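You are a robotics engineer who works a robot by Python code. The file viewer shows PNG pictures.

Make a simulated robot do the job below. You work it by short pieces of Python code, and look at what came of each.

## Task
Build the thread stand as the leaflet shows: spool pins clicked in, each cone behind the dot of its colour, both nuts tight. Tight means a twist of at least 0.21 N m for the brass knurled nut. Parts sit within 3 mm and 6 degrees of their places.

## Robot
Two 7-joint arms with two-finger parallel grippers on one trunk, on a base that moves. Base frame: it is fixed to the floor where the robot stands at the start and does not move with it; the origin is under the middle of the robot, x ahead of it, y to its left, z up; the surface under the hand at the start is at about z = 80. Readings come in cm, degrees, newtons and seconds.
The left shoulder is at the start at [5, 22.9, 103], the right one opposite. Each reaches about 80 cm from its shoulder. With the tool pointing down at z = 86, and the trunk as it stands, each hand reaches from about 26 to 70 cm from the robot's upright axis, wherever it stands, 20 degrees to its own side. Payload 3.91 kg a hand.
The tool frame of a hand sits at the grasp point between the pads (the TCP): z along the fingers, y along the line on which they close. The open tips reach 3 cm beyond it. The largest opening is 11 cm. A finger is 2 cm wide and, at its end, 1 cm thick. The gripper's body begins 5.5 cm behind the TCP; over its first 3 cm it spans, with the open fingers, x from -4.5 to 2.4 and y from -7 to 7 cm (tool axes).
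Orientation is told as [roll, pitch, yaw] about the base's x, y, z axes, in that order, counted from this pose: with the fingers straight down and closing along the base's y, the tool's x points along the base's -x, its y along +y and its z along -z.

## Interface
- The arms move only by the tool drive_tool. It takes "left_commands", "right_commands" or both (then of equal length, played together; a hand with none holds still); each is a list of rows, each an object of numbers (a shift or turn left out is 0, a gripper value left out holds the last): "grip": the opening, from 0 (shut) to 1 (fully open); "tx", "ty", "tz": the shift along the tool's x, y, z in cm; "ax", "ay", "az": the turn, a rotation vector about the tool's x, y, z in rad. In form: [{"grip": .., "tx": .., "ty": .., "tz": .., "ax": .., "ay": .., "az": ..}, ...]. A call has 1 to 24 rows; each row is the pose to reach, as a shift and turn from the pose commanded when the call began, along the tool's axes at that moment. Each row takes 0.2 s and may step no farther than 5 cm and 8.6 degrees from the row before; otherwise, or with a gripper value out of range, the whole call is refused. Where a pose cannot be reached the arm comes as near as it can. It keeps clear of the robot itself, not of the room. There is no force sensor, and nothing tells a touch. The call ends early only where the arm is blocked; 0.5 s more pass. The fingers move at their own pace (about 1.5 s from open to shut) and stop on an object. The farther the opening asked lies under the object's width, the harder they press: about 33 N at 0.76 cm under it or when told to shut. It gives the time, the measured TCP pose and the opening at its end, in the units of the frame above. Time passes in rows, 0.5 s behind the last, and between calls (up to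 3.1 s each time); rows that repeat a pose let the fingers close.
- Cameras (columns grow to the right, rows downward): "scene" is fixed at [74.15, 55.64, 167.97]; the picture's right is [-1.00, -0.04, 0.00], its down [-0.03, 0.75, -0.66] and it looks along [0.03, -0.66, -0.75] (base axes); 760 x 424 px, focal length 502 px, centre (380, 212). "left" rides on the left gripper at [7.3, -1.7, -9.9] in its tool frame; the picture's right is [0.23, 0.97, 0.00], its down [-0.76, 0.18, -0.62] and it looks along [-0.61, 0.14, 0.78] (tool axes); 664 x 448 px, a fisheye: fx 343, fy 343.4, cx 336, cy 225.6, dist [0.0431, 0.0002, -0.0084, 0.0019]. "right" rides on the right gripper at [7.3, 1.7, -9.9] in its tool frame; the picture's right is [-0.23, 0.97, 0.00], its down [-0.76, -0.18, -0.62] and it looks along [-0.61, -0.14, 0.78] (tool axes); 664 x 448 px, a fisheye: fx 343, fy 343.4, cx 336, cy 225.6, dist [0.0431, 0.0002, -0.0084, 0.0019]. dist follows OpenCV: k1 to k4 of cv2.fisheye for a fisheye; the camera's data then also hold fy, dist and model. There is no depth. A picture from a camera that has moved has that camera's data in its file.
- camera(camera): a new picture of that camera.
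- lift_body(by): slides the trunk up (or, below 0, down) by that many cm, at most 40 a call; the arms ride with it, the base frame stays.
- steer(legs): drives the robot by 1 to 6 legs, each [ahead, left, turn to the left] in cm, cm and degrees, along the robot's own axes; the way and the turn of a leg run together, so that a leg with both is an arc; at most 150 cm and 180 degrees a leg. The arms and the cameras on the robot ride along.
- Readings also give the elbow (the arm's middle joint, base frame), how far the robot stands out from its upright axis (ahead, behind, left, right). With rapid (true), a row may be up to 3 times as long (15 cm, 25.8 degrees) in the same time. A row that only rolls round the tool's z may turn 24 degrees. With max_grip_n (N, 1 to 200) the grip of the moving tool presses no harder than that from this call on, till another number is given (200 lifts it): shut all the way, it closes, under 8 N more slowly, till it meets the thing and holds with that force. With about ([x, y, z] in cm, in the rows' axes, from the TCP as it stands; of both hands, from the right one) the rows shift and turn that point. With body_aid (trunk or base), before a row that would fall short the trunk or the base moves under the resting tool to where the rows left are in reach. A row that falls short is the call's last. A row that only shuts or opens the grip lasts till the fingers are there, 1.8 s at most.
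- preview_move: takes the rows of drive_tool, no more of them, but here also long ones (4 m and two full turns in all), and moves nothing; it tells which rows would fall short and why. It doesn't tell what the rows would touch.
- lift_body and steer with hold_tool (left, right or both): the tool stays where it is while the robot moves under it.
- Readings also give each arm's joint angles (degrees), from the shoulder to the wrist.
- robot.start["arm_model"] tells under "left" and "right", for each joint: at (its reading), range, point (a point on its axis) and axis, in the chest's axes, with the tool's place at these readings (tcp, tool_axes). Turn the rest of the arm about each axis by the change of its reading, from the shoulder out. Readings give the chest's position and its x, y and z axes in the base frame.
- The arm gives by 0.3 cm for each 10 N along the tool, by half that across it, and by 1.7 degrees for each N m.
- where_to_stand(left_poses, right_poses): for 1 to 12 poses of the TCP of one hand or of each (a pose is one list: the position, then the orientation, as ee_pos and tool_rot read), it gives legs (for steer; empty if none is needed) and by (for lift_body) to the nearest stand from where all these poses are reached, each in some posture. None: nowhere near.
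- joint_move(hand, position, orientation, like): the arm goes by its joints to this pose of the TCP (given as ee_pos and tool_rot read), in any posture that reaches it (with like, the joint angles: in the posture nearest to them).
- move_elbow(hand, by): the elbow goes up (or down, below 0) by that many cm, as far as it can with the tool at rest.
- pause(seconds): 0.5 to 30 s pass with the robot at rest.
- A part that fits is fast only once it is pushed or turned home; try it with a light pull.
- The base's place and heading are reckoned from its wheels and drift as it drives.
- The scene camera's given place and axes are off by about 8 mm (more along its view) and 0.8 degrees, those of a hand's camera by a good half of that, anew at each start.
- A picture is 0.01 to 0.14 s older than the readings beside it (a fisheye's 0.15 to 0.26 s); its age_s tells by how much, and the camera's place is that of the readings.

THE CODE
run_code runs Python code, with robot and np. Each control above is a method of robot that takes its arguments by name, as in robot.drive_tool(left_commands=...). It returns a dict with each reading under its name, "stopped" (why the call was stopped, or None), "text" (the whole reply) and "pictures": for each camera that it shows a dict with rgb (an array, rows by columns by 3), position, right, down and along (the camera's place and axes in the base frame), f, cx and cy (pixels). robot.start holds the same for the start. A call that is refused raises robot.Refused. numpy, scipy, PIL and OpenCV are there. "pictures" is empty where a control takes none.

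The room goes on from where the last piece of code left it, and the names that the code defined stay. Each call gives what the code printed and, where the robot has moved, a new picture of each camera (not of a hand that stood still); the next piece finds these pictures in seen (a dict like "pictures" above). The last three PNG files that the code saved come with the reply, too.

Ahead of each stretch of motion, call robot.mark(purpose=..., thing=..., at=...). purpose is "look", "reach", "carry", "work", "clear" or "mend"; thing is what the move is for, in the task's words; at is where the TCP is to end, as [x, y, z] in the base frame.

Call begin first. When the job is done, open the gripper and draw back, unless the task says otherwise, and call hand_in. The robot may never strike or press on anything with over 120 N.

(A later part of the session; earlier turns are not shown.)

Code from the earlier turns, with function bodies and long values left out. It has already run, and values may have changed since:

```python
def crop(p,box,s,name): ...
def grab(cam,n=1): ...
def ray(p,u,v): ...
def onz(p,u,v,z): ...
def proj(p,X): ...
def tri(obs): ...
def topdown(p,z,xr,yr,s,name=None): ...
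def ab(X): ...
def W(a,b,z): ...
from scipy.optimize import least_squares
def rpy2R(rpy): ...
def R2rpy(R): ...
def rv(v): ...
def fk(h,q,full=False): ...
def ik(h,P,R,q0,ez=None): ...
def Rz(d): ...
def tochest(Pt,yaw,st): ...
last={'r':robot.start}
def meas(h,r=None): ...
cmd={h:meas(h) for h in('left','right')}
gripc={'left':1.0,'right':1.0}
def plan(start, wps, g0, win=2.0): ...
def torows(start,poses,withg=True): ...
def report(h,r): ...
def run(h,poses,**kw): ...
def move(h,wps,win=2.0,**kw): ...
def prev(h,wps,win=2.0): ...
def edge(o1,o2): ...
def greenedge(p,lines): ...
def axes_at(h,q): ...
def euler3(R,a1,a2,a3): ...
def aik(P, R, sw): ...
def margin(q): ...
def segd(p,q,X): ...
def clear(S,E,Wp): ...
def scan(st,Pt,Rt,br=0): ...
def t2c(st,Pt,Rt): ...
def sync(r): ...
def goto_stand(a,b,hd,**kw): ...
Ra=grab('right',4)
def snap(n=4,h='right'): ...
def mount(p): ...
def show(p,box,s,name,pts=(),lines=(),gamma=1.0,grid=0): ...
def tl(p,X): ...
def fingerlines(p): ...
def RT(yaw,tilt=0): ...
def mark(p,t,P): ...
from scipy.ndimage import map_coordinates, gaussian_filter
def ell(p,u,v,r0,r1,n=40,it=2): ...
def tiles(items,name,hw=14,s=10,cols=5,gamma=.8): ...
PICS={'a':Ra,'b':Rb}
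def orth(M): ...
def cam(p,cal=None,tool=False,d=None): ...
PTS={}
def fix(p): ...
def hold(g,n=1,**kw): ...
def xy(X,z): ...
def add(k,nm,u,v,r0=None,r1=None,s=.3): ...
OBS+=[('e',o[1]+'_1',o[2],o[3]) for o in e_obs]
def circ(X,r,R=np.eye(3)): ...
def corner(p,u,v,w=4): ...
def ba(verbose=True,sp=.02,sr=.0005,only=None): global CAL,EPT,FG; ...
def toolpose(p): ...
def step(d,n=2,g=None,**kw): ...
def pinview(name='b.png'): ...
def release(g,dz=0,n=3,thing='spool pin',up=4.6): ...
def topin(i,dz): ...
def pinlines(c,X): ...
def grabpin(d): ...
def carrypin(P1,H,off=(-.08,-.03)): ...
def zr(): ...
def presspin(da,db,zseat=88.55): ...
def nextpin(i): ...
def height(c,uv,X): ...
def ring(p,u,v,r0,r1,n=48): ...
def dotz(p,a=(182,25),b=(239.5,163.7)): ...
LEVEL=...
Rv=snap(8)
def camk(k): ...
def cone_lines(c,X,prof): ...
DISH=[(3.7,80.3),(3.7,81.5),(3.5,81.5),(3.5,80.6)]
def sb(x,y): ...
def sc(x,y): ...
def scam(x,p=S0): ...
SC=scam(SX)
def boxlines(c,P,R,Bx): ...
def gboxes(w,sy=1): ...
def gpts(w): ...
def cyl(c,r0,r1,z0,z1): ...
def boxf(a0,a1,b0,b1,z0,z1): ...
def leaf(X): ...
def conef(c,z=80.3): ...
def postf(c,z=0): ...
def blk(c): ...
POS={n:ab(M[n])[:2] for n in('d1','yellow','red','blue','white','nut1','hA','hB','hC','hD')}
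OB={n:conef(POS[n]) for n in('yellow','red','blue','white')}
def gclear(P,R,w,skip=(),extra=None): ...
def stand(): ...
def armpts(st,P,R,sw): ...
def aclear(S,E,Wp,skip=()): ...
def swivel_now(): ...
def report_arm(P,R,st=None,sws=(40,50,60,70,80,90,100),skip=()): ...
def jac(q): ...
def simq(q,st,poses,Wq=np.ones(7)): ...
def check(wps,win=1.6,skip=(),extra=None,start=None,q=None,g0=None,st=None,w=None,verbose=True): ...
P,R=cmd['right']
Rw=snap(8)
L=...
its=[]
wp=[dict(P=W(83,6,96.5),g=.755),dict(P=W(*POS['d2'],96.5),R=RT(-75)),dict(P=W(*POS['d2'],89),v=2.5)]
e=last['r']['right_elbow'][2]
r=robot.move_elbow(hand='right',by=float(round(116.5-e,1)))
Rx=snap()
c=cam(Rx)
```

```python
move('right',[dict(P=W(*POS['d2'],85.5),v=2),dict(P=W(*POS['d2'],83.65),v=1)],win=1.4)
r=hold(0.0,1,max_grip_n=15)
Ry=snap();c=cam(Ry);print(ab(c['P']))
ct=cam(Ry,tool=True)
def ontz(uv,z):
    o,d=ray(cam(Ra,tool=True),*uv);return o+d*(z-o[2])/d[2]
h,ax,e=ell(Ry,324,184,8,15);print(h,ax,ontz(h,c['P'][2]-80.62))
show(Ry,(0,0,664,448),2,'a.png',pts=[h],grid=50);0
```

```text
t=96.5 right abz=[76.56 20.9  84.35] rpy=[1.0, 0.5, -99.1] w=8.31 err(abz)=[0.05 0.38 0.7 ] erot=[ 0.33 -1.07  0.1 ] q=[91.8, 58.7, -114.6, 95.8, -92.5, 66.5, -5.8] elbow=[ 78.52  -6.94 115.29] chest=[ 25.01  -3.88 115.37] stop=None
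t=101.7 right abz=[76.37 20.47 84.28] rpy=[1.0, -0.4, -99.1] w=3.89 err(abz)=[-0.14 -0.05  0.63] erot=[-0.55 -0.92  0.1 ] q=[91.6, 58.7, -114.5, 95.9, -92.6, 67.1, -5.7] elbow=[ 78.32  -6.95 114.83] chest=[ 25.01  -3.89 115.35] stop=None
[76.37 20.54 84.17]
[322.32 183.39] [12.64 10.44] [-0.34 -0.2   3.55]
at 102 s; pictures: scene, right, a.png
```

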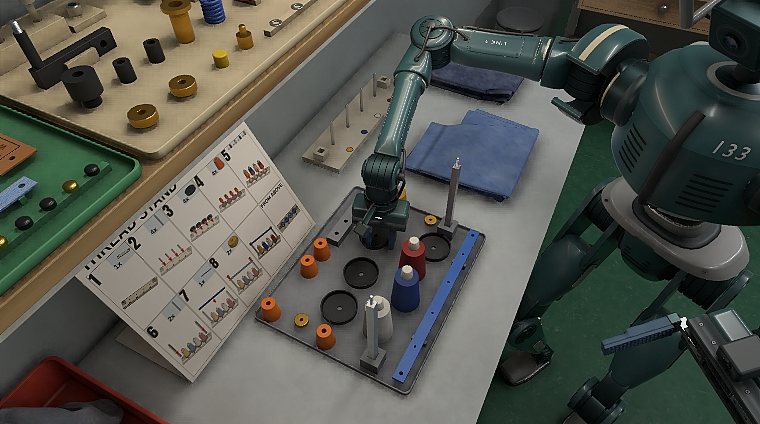

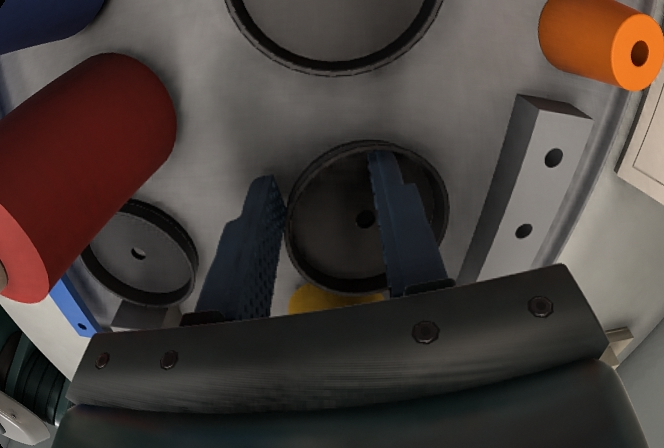

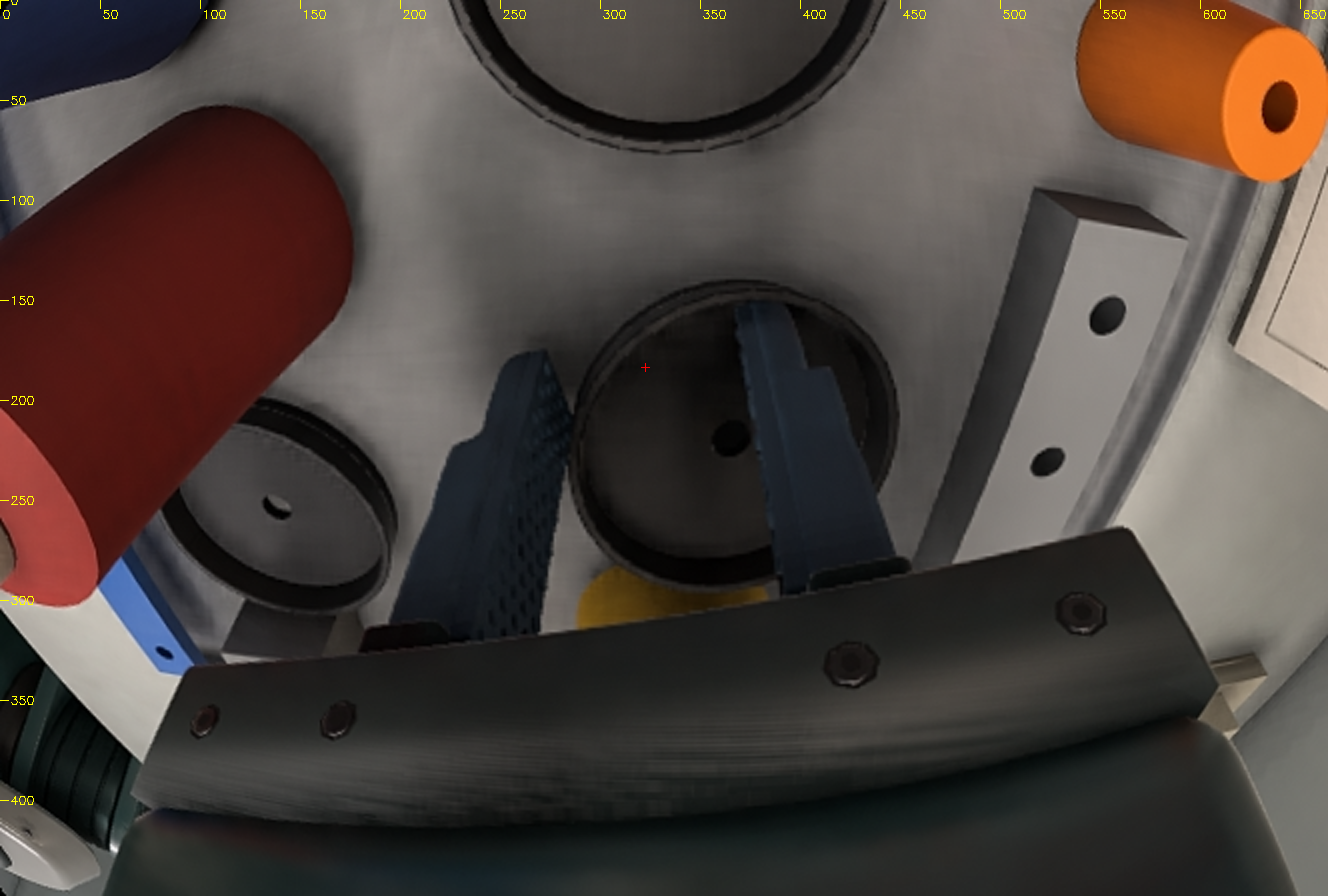

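```python
S4=grab('scene',8);Ry=snap(8);c=cam(Ry)
show(S4,(330,170,450,290),9,'a.png',lines=[(l,(255,255,0)) for l in boxlines(SC,c['P'],c['R'],gboxes(3.89))[:72]],gamma=.6)
X=onz(c,365.3,218.8,80.62);print(ab(X))
show(Ry,(230,120,480,320),5,'b.png',lines=cone_lines(c,X,[(3.75,81.5),(3.5,80.62)])+fingerlines(c),gamma=.45,grid=20)
show(Rx,(240,55,440,215),6,'c.png',gamma=.5,grid=20)
print(last['r']['text'])
for n,u,v in(('d4',138.5,253),('barh2',82,326)): print(n,proj(c,PTS[n]),ell(Ry,u,v,2,9)[0])
```

```text
[78.44 18.23 80.62]
time_s: 101.7
left_ee_pos: [47.41, 33.95, 118.04]
left_tool_rot: [0.5, -72.2, 12.9]
left_gripper_width: 11.02
left_joint angles: [99.7, 74.3, -82.4, 127.9, -123.7, 42.6, -132.0]
left_elbow: [1.45, 36.74, 117.07]
right_ee_pos: [78.05, -12.63, 84.28]
right_tool_rot: [1.0, -0.4, -99.1]
right_gripper_width: 3.89
right_joint angles: [91.6, 58.7, -114.5, 95.9, -92.6, 67.1, -5.7]
right_elbow: [68.59, -38.44, 114.83]
right joints allow a turn about the tool's z of: [180.0, -160.0]
trunk travel left (down, up): [-37.2, 13.1]
robot x, y, heading: [21.39, -14.34, 37.4]
stands out: [55.4, 29.5, 58.6, 55.3]
chest position: [21.22, -13.8, 115.35]
chest axes: [[0.7935, 0.6086, 0.0011], [-0.6086, 0.7935, -0.0008], [-0.0014, -0.0001, 1.0]]
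d4 [135.86 251.25] [137.5  253.81]
barh2 [ 79.77 324.42] [ 83.58 323.62]
at 108 s; pictures: a.png, b.png, c.png
```

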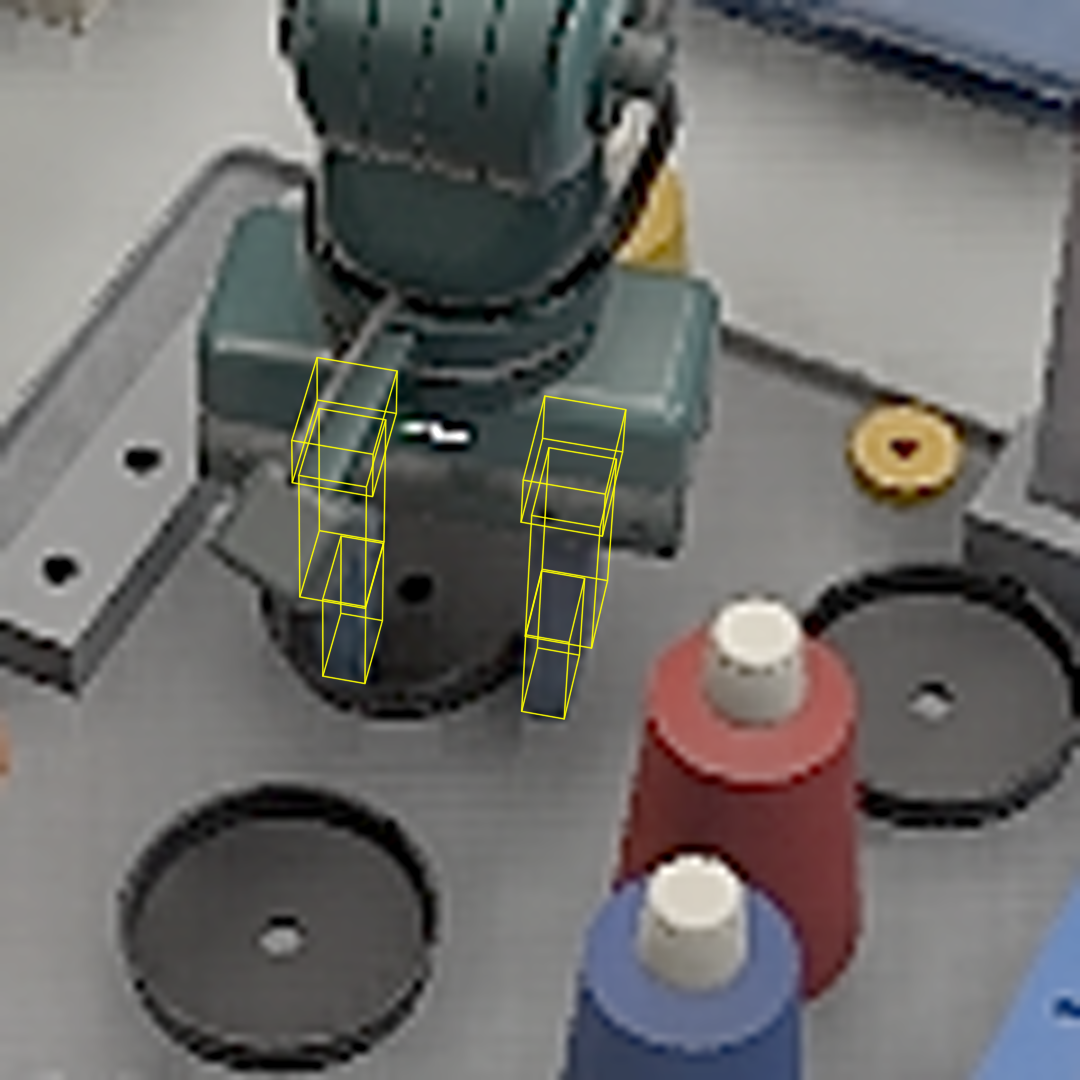

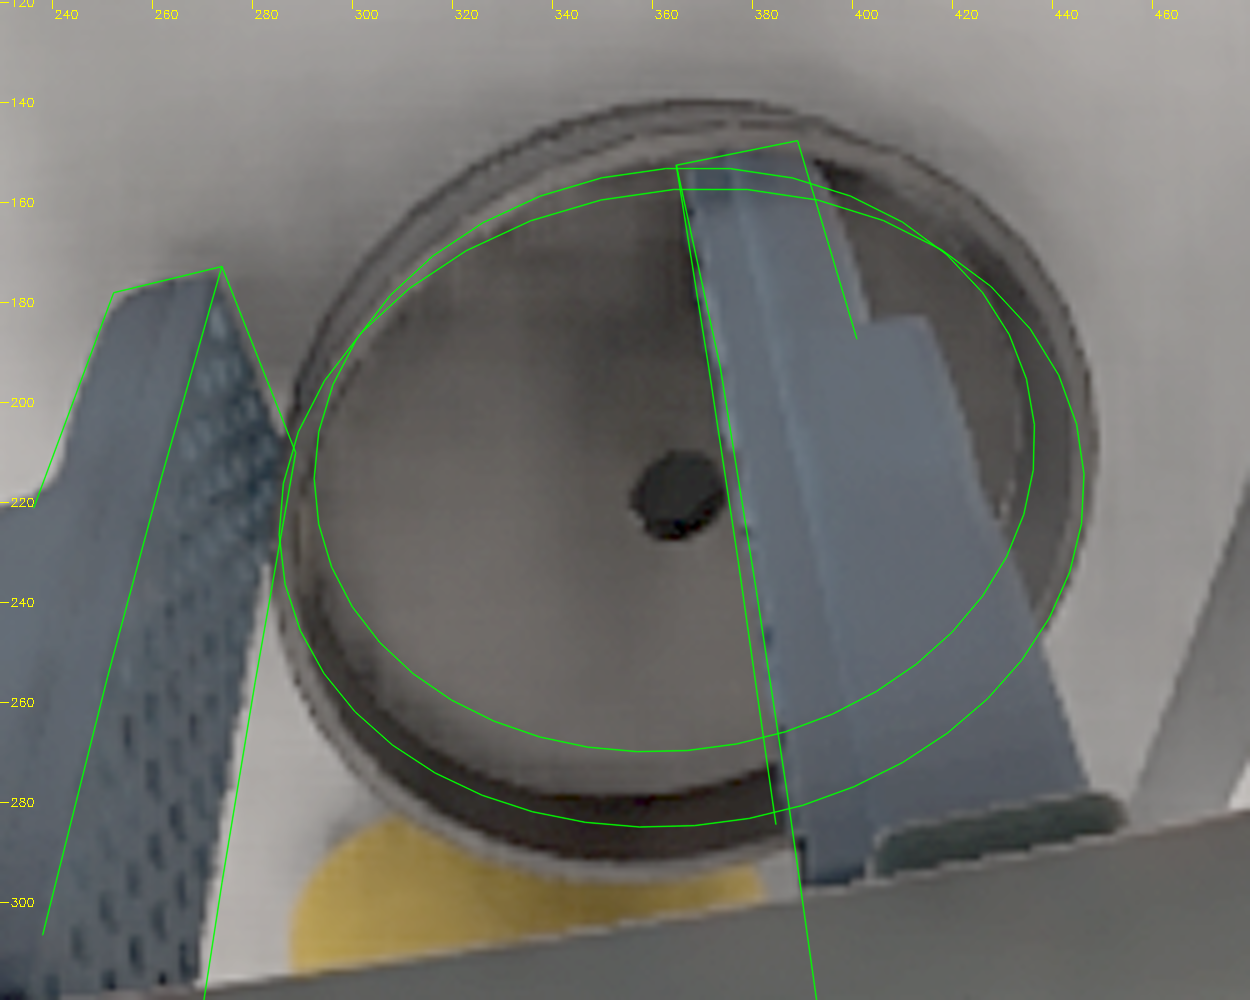

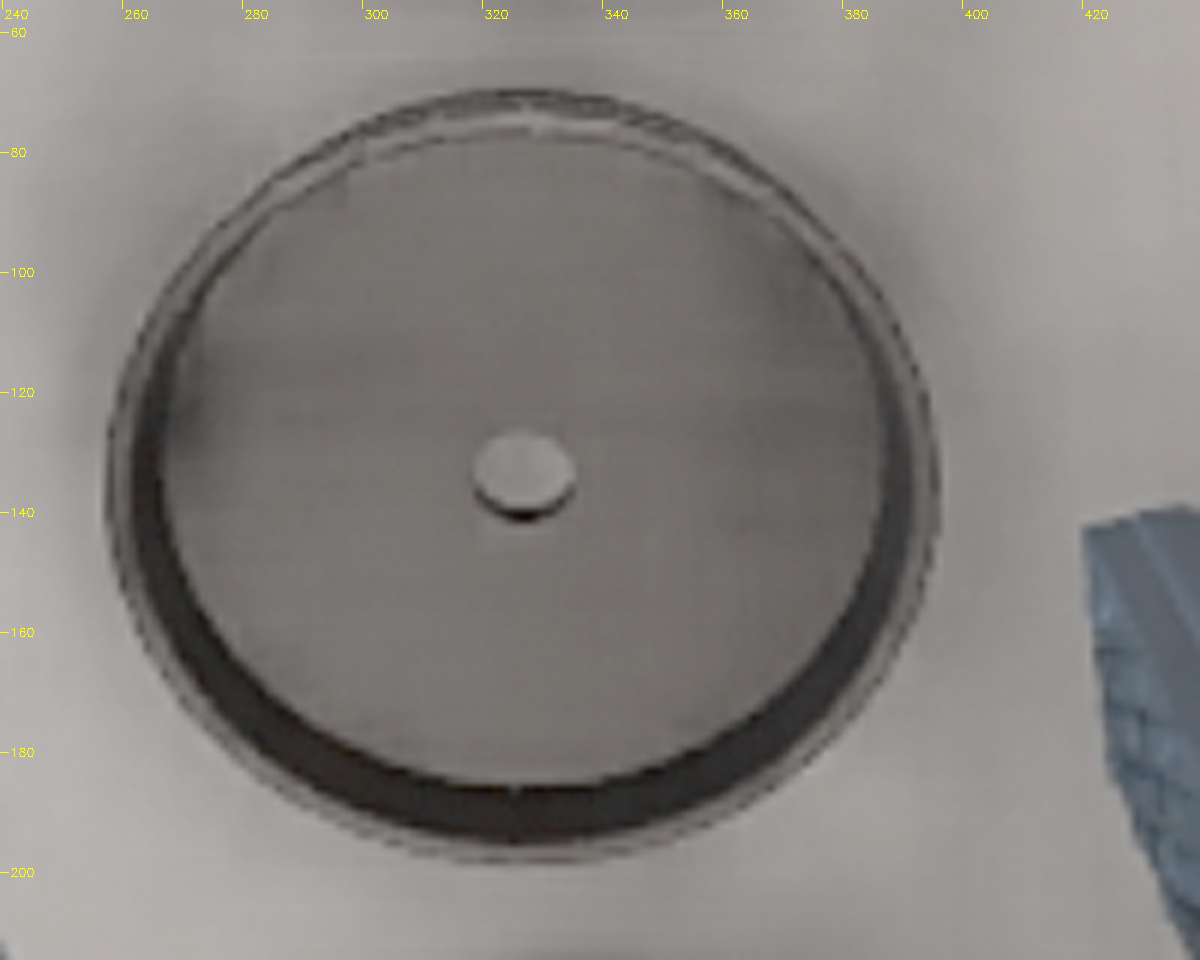

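```python
mark('mend','dish',W(77.5,19.5,88.5))
P,R=cmd['right']
run('right',[(xy(P,84.0),R,.40),(xy(P,84.25),R,.40),(xy(P,84.3),R,.40),(xy(P,84.6),R,.40),(xy(P,85.2),R,.40),(xy(P,86.2),R,.40),(xy(P,87.4),R,.6),(xy(P,88.2),R,.84),(xy(P,88.5),R,.84)])
Rz_=snap(6);c=cam(Rz_);print(ab(c['P']))
show(Rz_,(0,0,664,448),2,'a.png',lines=cone_lines(c,W(*POS['d2'],0),DISH[1:2])+cone_lines(c,W(*POS['yellow'],0),[(2.85,80.3)]),grid=50)
S5=grab('scene',6);show(S5,(330,160,470,300),7,'b.png',lines=cone_lines(SC,W(*POS['yellow'],0),[(2.85,80.3),(.9,91.25)]),gamma=.7);0
```

```text
t=110.0 right abz=[76.36 20.49 88.49] rpy=[0.1, -0.3, -99.0] w=9.22 err(abz)=[-0.15 -0.03 -0.01] erot=[-0.31 -0.05  0.2 ] q=[95.8, 60.8, -111.9, 98.2, -89.7, 73.2, -6.7] elbow=[ 78.58  -7.96 116.17] chest=[ 25.05  -3.9  115.22] stop=None
[76.35 20.52 88.42]
at 110 s; pictures: scene, right, a.png, b.png
```

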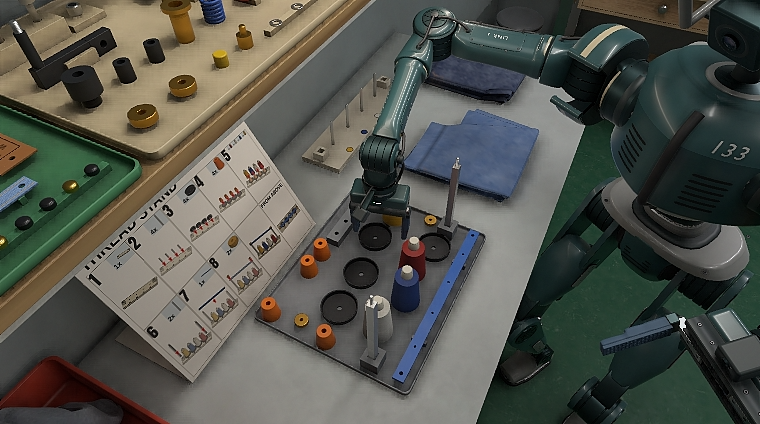

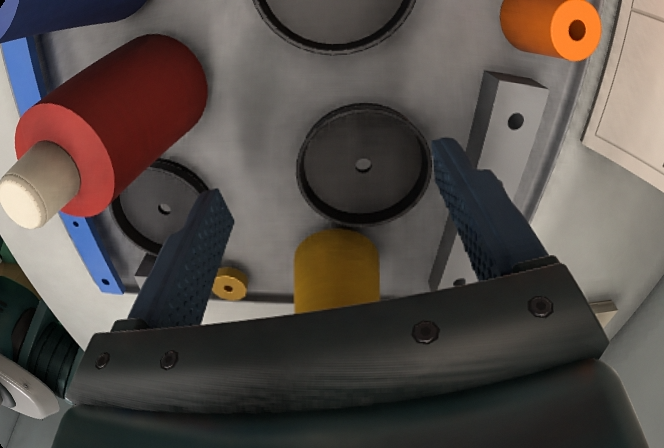

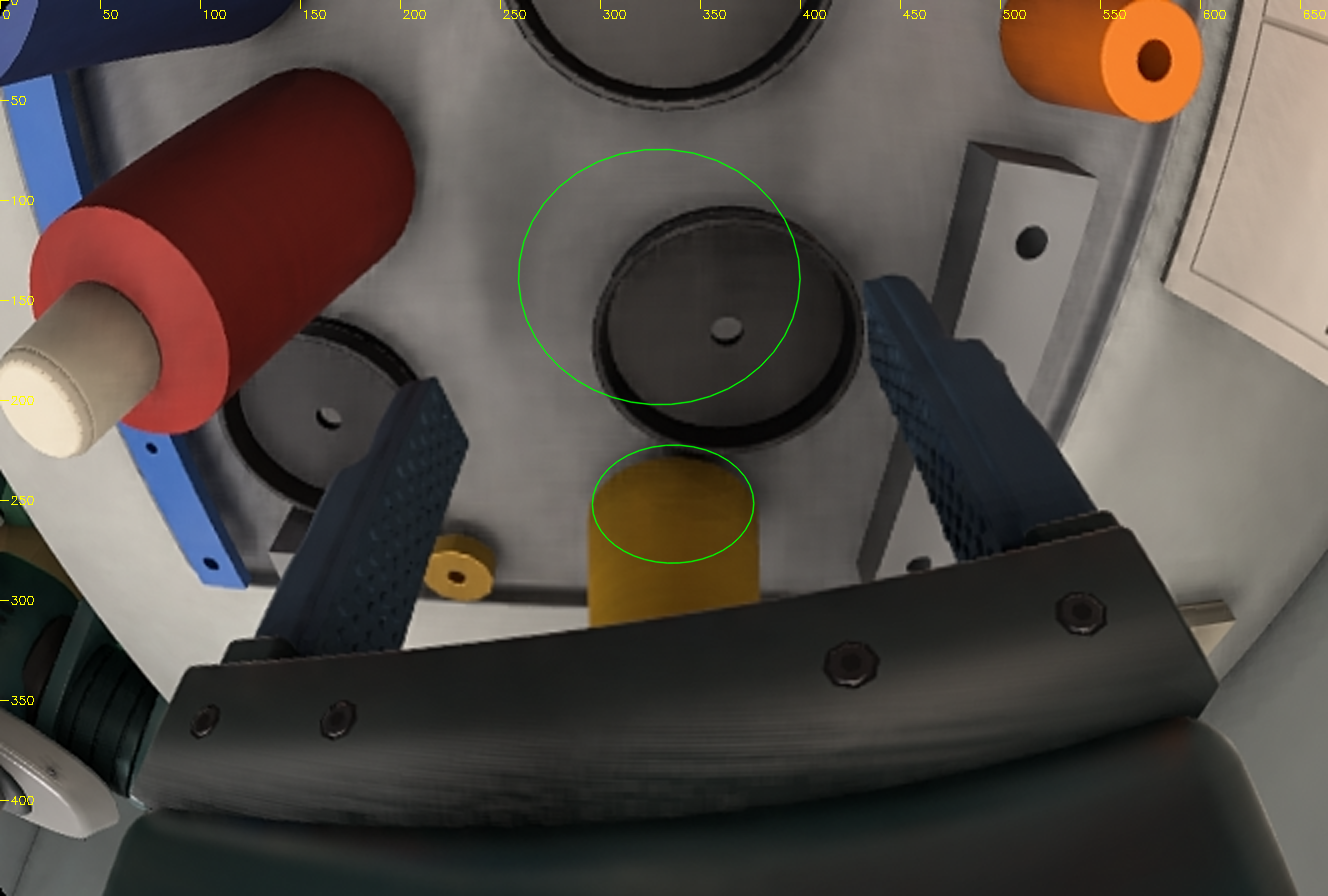

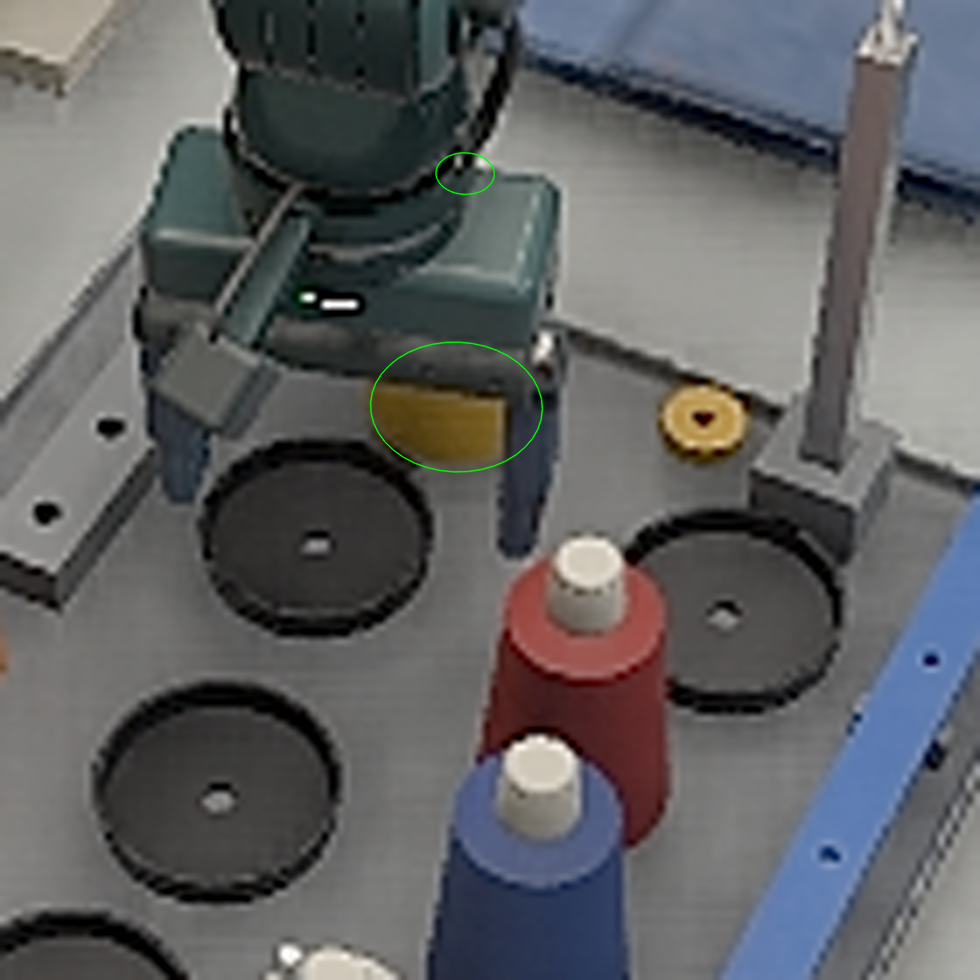

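```python
def dishfit(p,X0,zr=81.5,c=None):
    # centre from the hole
    c=c or cam(p);uv=proj(c,xy(X0,80.62));h,ax,e=ell(p,*uv,4,12);return onz(c,*h,80.62),h,ax
X,h,ax=dishfit(Rz_,onz(cam(Rz_),362.8,164.5,80.62));print(ab(X),h,ax)
POS['d2']=ab(X)[:2];OB['d2']=[cyl(POS['d2'],3.75,3.75,80.3,81.5)];POS['yellow']=np.array([77.1,11.2]);OB['yellow']=conef(POS['yellow'])
c=camk('x');print('rack corners',[ab(onz(c,u,v,82.18)) for u,v in((491,75),(541,83))],ab(onz(c,479,67,80.3)),ab(onz(c,427,275,80.3)))
def yawscan(n,z,w,P=None,dzs=(0,3,8),yaws=range(-330,30,10),th=.3):
    P=POS[n] if P is None else P
    res=[(yaw,*min(gclear(W(*P,z+dz),RT(yaw),w,skip=[n]) for dz in dzs)) for yaw in yaws];print(n,[r for r in res if r[1]>th])
yawscan('d2',83.6,9.3)
```

```text
[78.45 18.92 80.62] [362.84 163.59] [7.38 5.37]
rack corners [array([84.37, 24.88, 82.18]), array([87.3 , 24.9 , 82.18])] [84.47 24.84 80.3 ] [84.31  9.1  80.3 ]
d2 [(-330, 0.45, 'yellow'), (-320, 1.38, 'yellow'), (-310, 0.84, 'rack'), (-300, 0.41, 'rack'), (-240, 0.41, 'rack'), (-230, 0.46, 'yellow'), (-150, 0.45, 'yellow'), (-140, 1.19, 'yellow'), (-130, 0.79, 'yellow'), (-120, 0.41, 'rack'), (-60, 0.41, 'rack'), (-50, 0.46, 'yellow')]
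at 110 s; pictures: none, as the robot has not moved
```

```python
POS['d2']=np.array([78.46,18.85])
wp=[dict(P=W(78.3,20,88.5),R=RT(-105),g=.845),dict(P=W(*POS['d2'],87.5),R=RT(-140)),dict(P=W(*POS['d2'],85.3),v=1.2)]
check(wp,skip=['d2'])
mark('reach','dish',W(*POS['d2'],83.6));move('right',wp,win=1.6)
def dishview(n,name='a.png'):
    p=snap(4);c=cam(p);print(ab(c['P']))
    show(p,(130,40,530,340),3,name,lines=cone_lines(c,W(*POS[n],0),[(3.75,81.5),(.47,80.62)])+[(proj(c,tl(c,[[1,s*p['w']/2,z],[-1,s*p['w']/2,z]])),(255,0,0)) for s in(1,-1) for z in[c['P'][2]-81.5]],gamma=.6,grid=20);return p
Raa=dishview('d2')
```

```text
12 rows; hand (1.42, 'rack', 11) arm (9.6, 'shelf', 0) joint margin (34, 8) reach 44.0 end q [  93.   62. -113.   96.  -91.   69.   55.] elbow [ 78.9  -9.2 115.2]
t=112.8 right abz=[78.45 18.91 85.19] rpy=[0.0, -0.4, -164.0] w=9.22 err(abz)=[-0.01  0.06 -0.11] erot=[-0.11  0.38  0.2 ] q=[92.7, 62.8, -113.5, 95.7, -90.5, 69.0, 54.0] elbow=[ 78.53  -9.26 114.9 ] chest=[ 25.1   -3.96 115.1 ] stop=None
[78.45 18.82 85.07]
at 113 s; pictures: scene, right, a.png
```

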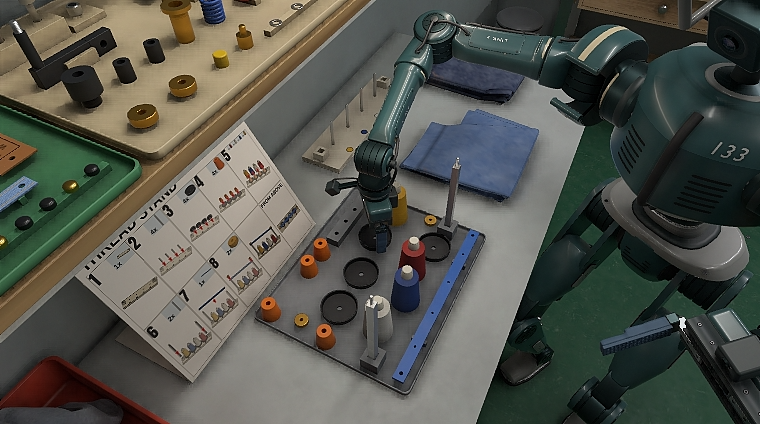

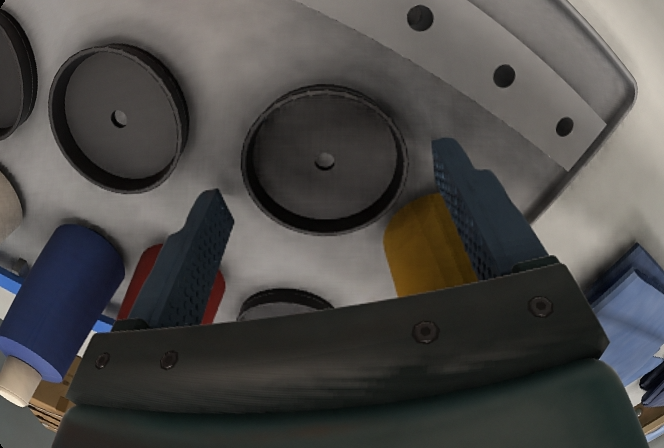

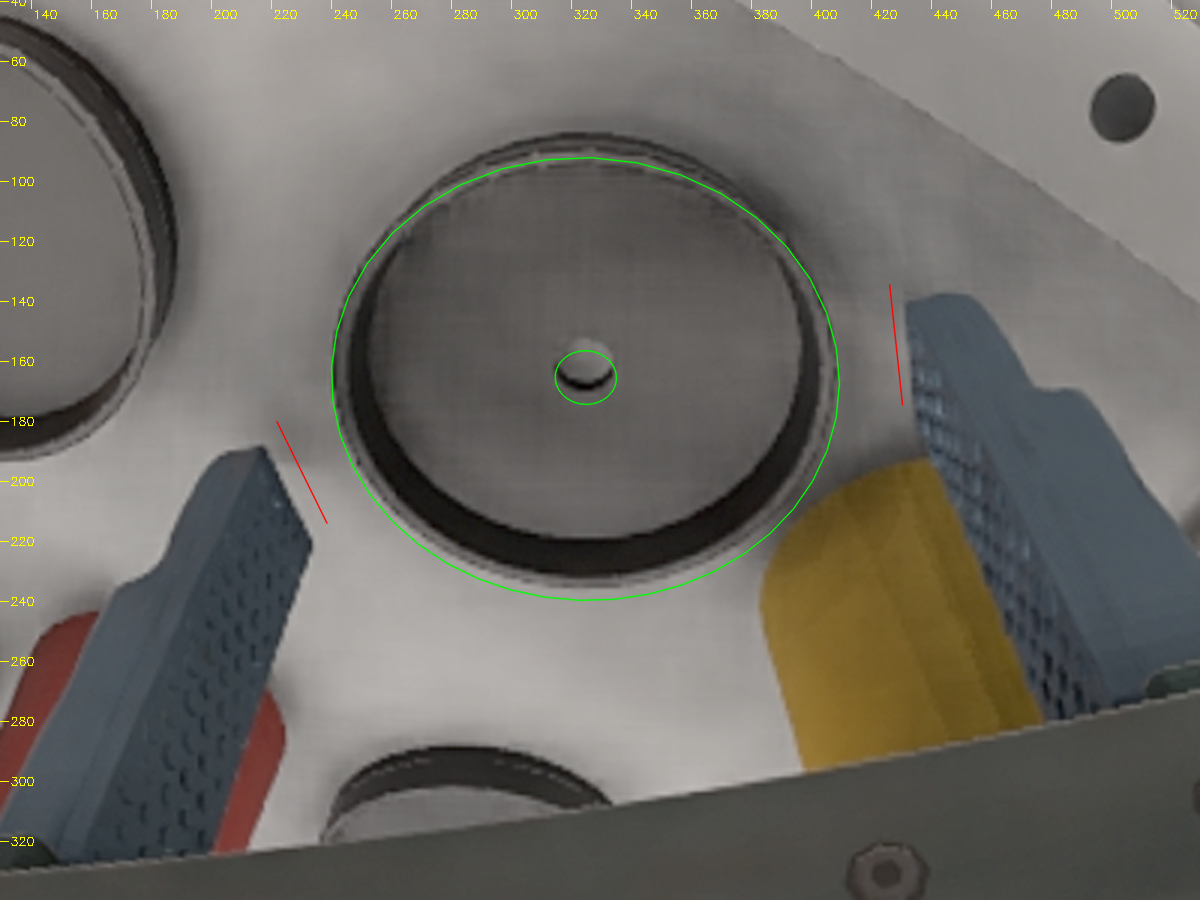

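```python
def hole(p,u,v,r,n=40):
    # outer boundary of a hole against the flat surface round it
    im=p['rgb'].astype(float)
    for k in range(2):
        pts=[];rs=np.arange(r*1.55,r*.4,-.1)
        for a in np.linspace(0,2*np.pi,n,endpoint=False):
            xs=u+rs*np.cos(a);ys=v+rs*np.sin(a);c=np.stack([map_coordinates(im[...,j],[ys,xs],order=1,mode='nearest') for j in range(3)],1)
            g=np.linalg.norm(np.gradient(gaussian_filter(c,(5,0)),axis=0),axis=1);th=max(.35*g.max(),.25)
            i=next((i for i in range(1,len(g)-1) if g[i]>=th and g[i]>=g[i-1] and g[i]>g[i+1]),None)
            if i is not None: pts.append((xs[i],ys[i]))
        pts=np.array(pts)
        def f(x):
            d=pts-x[:2];e=d@np.array([[x[2],x[3]],[x[3],x[4]]]);nn=np.linalg.norm(e,axis=1);return (nn-1)/nn*np.linalg.norm(d,axis=1)
        rr=np.median(np.linalg.norm(pts-[u,v],axis=1));s=least_squares(f,[u,v,1/rr,0,1/rr],loss='cauchy',f_scale=.4);u,v=s.x[:2]
    return np.array([u,v])
PICS['z']=Rz_;PICS['aa']=Raa;Rz_['ep']=Raa['ep']=3;its=[]
add('aa','d2n',*hole(Raa,324.5,160.8,9));add('z','d2n',*hole(Rz_,362.8,164.5,7));add('aa','d3',*hole(Raa,119.5,118,8.5));add('x','d2',*hole(Rx,326.7,134,8))
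add('aa','rack3',420,17,9,17);add('aa','rack2',504,75.5,7,15);add('aa','rack1',565,126.5,6,13)
add('x','rack4',509,115.5,5,11);add('z','rack4',515.5,121,5,11);add('x','d4',*hole(Rx,167,202.5,5.5),s=.5);add('z','d4',*hole(Rz_,164,208.5,5.5),s=.5)
add('x','barh2',109,275,2,6);add('z','barh2',105,281.5,2,6);add('x','barh',80,217.5,1,5);add('z','barh',75.5,223.5,1,5);add('z','nut2',228,288.3,2,7);add('x','hD',567,25.5,6,13);add('z','hD',576.7,30,6,13);add('m','hD',310.5,53,8,15)
add('i','rack1',342.7,211.8,s=.6);add('k','rack2',342.3,211.6,s=.6);add('m','rack3',342.7,212,s=.6);add('m','rack4',326.3,150.7,s=.6);add('k','rack3',326.4,150.3,s=.6);add('i','rack2',326.6,149.5,s=.6);add('k','rack4',305.3,74,s=.8);add('i','rack3',305.8,72.7,s=.8)
tiles(its,'a.png',hw=14,s=6,cols=8)
LEVEL+=[['rack1','rack2','rack3','rack4']];LEVEL[4]=['d1','d2','d2n','d3','d4']
D=ba(sp=.05,sr=.001,only=['h1','h2','h3','h4','t2','t3','t4','d2','d2n','d3','d4','hD','rack1','rack4','nut2','barh2']);print({k:D[k][:3] for k in('x','z','aa')})
```

```text
aa rack3 [419.74  17.76] [13.3  13.13] 0.09
aa rack2 [503.75  75.7 ] [11.89 10.62] 0.07
aa rack1 [564.22 126.4 ] [10.33  7.87] 0.09
x rack4 [509.   115.27] [8.62 7.39] 0.06
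z rack4 [515.29 120.96] [8.97 7.32] 0.08
x barh2 [108.67 275.1 ] [4.1  2.64] 0.14
z barh2 [105.07 281.49] [4.07 2.64] 0.12
x barh [ 79.95 217.3 ] [3.12 1.98] 0.05
z barh [ 75.35 223.69] [3.12 2.04] 0.06
z nut2 [227.8  288.18] [4.39 2.89] 0.1
x hD [566.93  25.32] [10.31  8.47] 0.06
z hD [576.68  29.83] [10.58  8.48] 0.07
m hD [310.29  52.86] [12.3  11.74] 0.12
cal [-0.01  0.53  0.37] [-0.28  0.08  0.55] sd [0.03 0.03 0.08] [0.1  0.09 0.06] finger [0.96 0.05 2.99] cost 90.1 ep {0: array([0.07, 0.14, 0.02]), 1: array([0.01, 0.19, 0.03]), 2: array([-0.07, -0.02, -0.05])}
  barh2 [58.98  9.83 82.15] [0.09 0.04 0.1 ]
  d2 [76.47 20.45 80.53] [0.04 0.04 0.09]
  d2n [78.46 18.92 80.53] [0.04 0.04 0.09]
  d3 [76.56 28.94 80.53] [0.04 0.04 0.09]
  d4 [65.67 15.72 80.54] [0.06 0.04 0.09]
  h1 [102.6   -3.57  81.22] [0.04 0.04 0.09]
  h2 [102.64 -11.56  81.22] [0.04 0.04 0.09]
  h3 [102.68 -19.58  81.23] [0.04 0.04 0.09]
  h4 [102.7  -27.59  81.22] [0.04 0.05 0.09]
  hD [86.77 28.11 84.14] [0.04 0.04 0.09]
  nut2 [69.22  9.29 81.51] [0.07 0.05 0.1 ]
  rack1 [85.82 10.82 82.09] [0.04 0.04 0.08]
  rack4 [86.   22.83 82.1 ] [0.04 0.04 0.09]
  t2 [102.6  -11.56  88.66] [0.04 0.07 0.1 ]
  t3 [102.78 -19.61  88.61] [0.03 0.04 0.09]
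  t4 [102.75 -27.74  88.65] [0.04 0.06 0.1 ]
[('b', 'pc2', [0.32, 0.92]), ('b', 'd2', [-0.89, -0.08]), ('i', 'rack3', [-0.82, 1.06]), ('k', 'rack4', [0.21, 0.91]), ('s', 'h3', [-0.74, 0.19]), ('a', 'f1-1', [-0.19, -1.13])]
{'x': array([ 0.02, -0.01,  0.04]), 'z': array([ 0.01,  0.02, -0.26]), 'aa': array([-0.07,  0.03,  0.1 ])}
at 113 s; pictures: a.png
```

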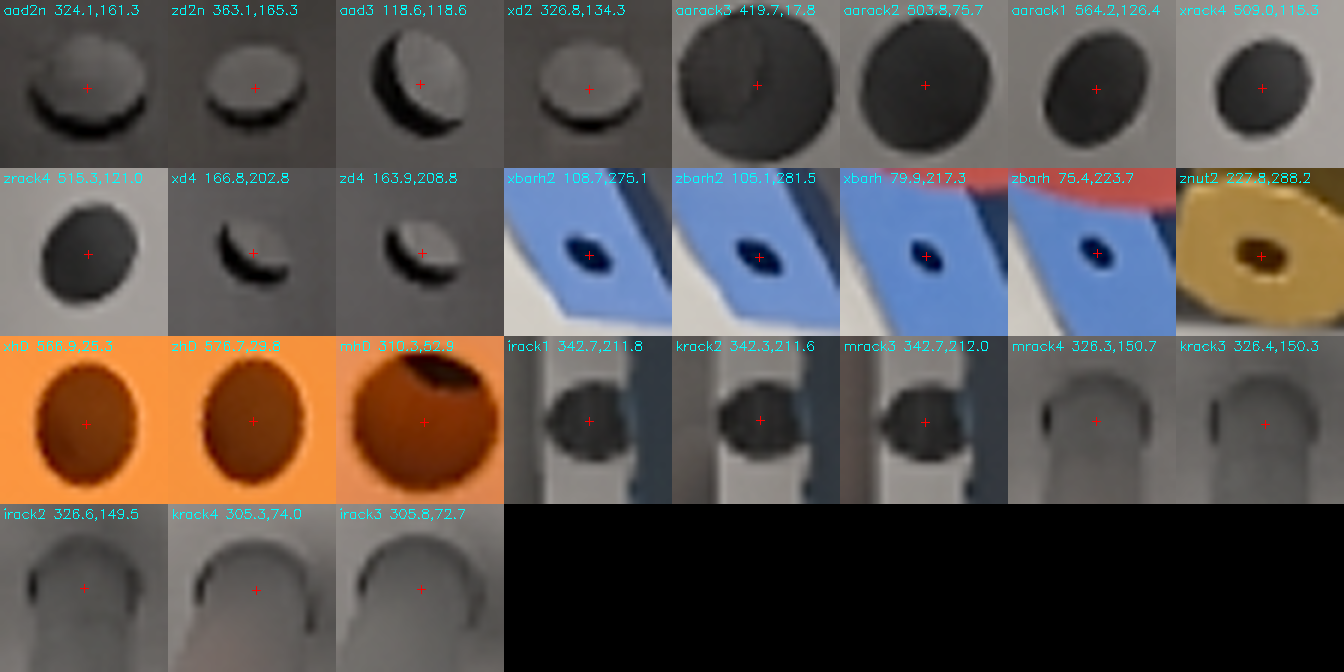

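```python
c=camk('aa');d=c['R'].T@(PTS['d2n']-c['P']);print(d)
def slowdown(dx,dy,dz,n=4):
    P,R=cmd['right'];P1=P+R@[dx,dy,0];g=gripc['right'];e0=zr()-P[2]
    run('right',[(P1+[0,0,-dz*(i+1)/n],R,g) for i in range(n)])
    if zr()-cmd['right'][0][2]-e0>.35: raise RuntimeError('blocked')
def grip(N,n=1):
    r=hold(0.0,n,max_grip_n=N);return r['right_gripper_width']
slowdown(d[0],d[1],d[2]-3.0)
print(grip(15))
Rab=snap(4);show(Rab,(130,60,530,360),3,'a.png',gamma=.6,grid=20);h=hole(Rab,324,183,10);print(h,ontz(h,3.0))
```

```text
[ 0.16 -0.01  4.64]
t=114.1 right abz=[78.47 18.95 83.71] rpy=[-0.2, -0.3, -164.0] w=9.22 err(abz)=[-0.1  -0.01  0.05] erot=[0.11 0.34 0.2 ] q=[91.4, 61.5, -115.2, 94.0, -90.7, 66.1, 53.9] elbow=[ 78.54  -8.4  114.87] chest=[ 25.02  -3.97 115.32] stop=None
t=115.5 right abz=[78.41 19.01 83.6 ] rpy=[-0.2, -0.3, -164.0] w=7.3 err(abz)=[-0.16  0.05 -0.06] erot=[0.11 0.34 0.2 ] q=[91.3, 61.6, -115.2, 94.0, -90.8, 66.1, 53.8] elbow=[ 78.64  -8.42 114.74] chest=[ 25.03  -3.98 115.3 ] stop=None
7.3
[324.44 183.29] [-0.03 -0.01  3.  ]
at 116 s; pictures: scene, right, a.png
```

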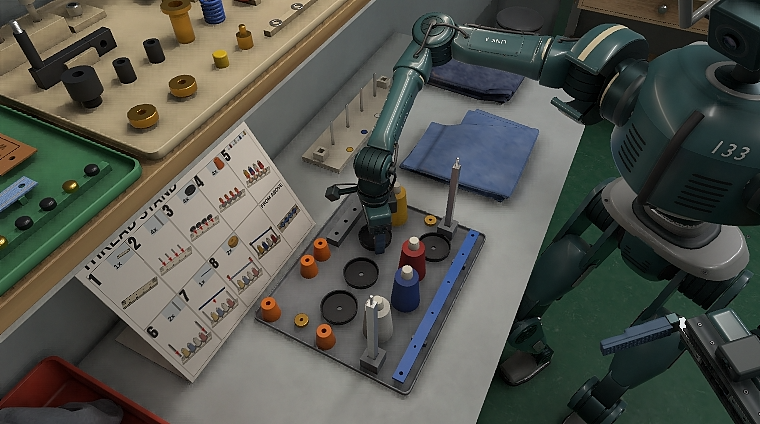

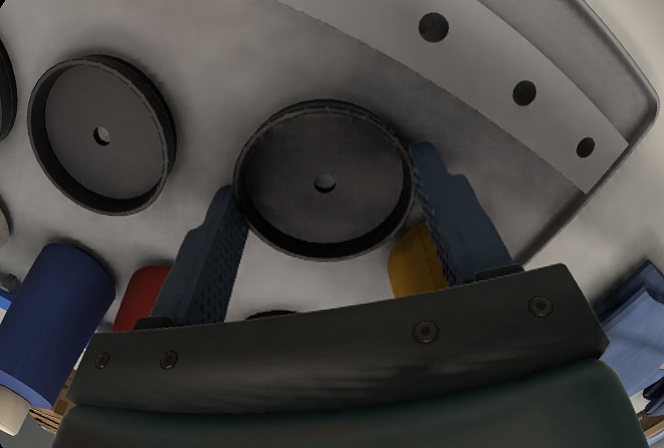

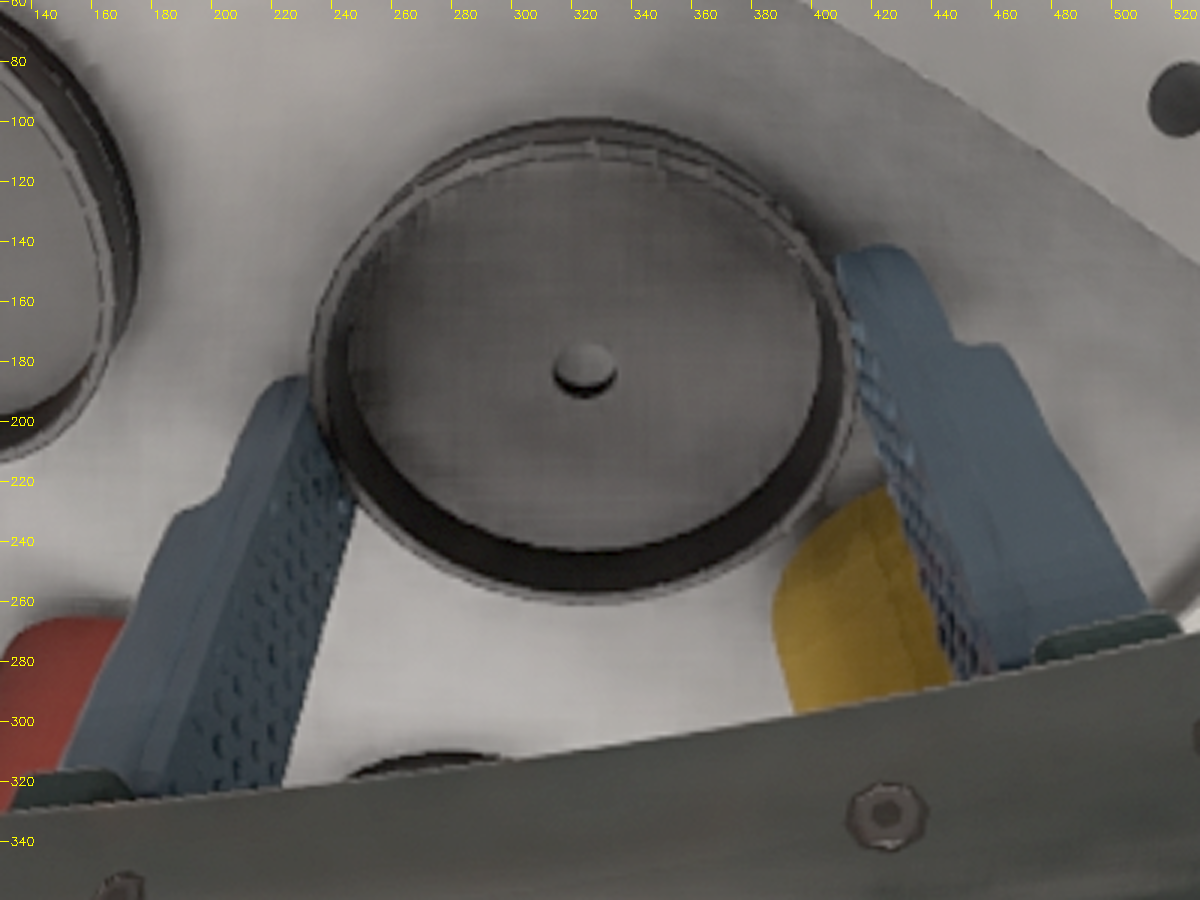

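```python
del OB['d2']
DISHP=np.vstack([circ([0,0,z],r) for r,z in((3.75,2.05),(3.75,3.3),(2,3.3))])
def top(i): return PTS['t%d'%i] if 't%d'%i in PTS else xy(PTS['h%d'%i],88.65)
def overpin(i,yaw,pre,extra=DISHP,off=(0,0),zh=92.5,w=7.3,thing='dish'):
    R=RT(yaw);X=top(i)-R@[*off,0];mark('carry',thing,xy(X,84.6))
    wp=pre+[dict(P=xy(X,95),R=R),dict(P=xy(X,zh),v=1.2)];check(wp,extra=extra,w=w,skip=['pin%d'%i]);move('right',wp,win=1.6)
    p=snap(6);c=cam(p);print(ab(c['P']))
    show(p,(0,0,664,448),2,'a.png',pts=[proj(c,PTS[n]) for n in('ydot','bdot','wdot','rdot','pc3','s2a','s1a','s1c','t2','t3','t4')],grid=50,gamma=.8);return p,c
P,R=cmd['right']
Rac,c=overpin(4,-115,[dict(P=P+[0,0,1.5],v=1),dict(P=xy(P,96),v=3),dict(P=W(86,5,96),R=RT(-130))])
show(Rac,(295,150,355,210),12,'b.png',lines=[proj(c,circ(top(4),.24))],gamma=.6,grid=10);print(hole(Rac,324,183,10))
```

```text
22 rows; hand (1.29, 'yellow', 0) arm (6.9, 'wall', 19) joint margin (20, 14) reach 57.5 end q [ 111.  103. -109.   47.  -94.   88.  -58.] elbow [ 72.8 -29.3 112.9]
t=120.2 right abz=[102.74 -27.66  92.59] rpy=[0.0, -0.5, -139.3] w=7.3 err(abz)=[-0.01  0.09  0.09] erot=[-0.33  0.38 -0.1 ] q=[108.1, 101.7, -108.7, 44.9, -92.4, 86.9, -59.3] elbow=[ 72.97 -28.33 113.5 ] chest=[ 25.04  -3.97 115.29] stop=None
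[102.74 -27.74  92.49]
[324.29 180.58]
at 120 s; pictures: scene, right, a.png, b.png
```

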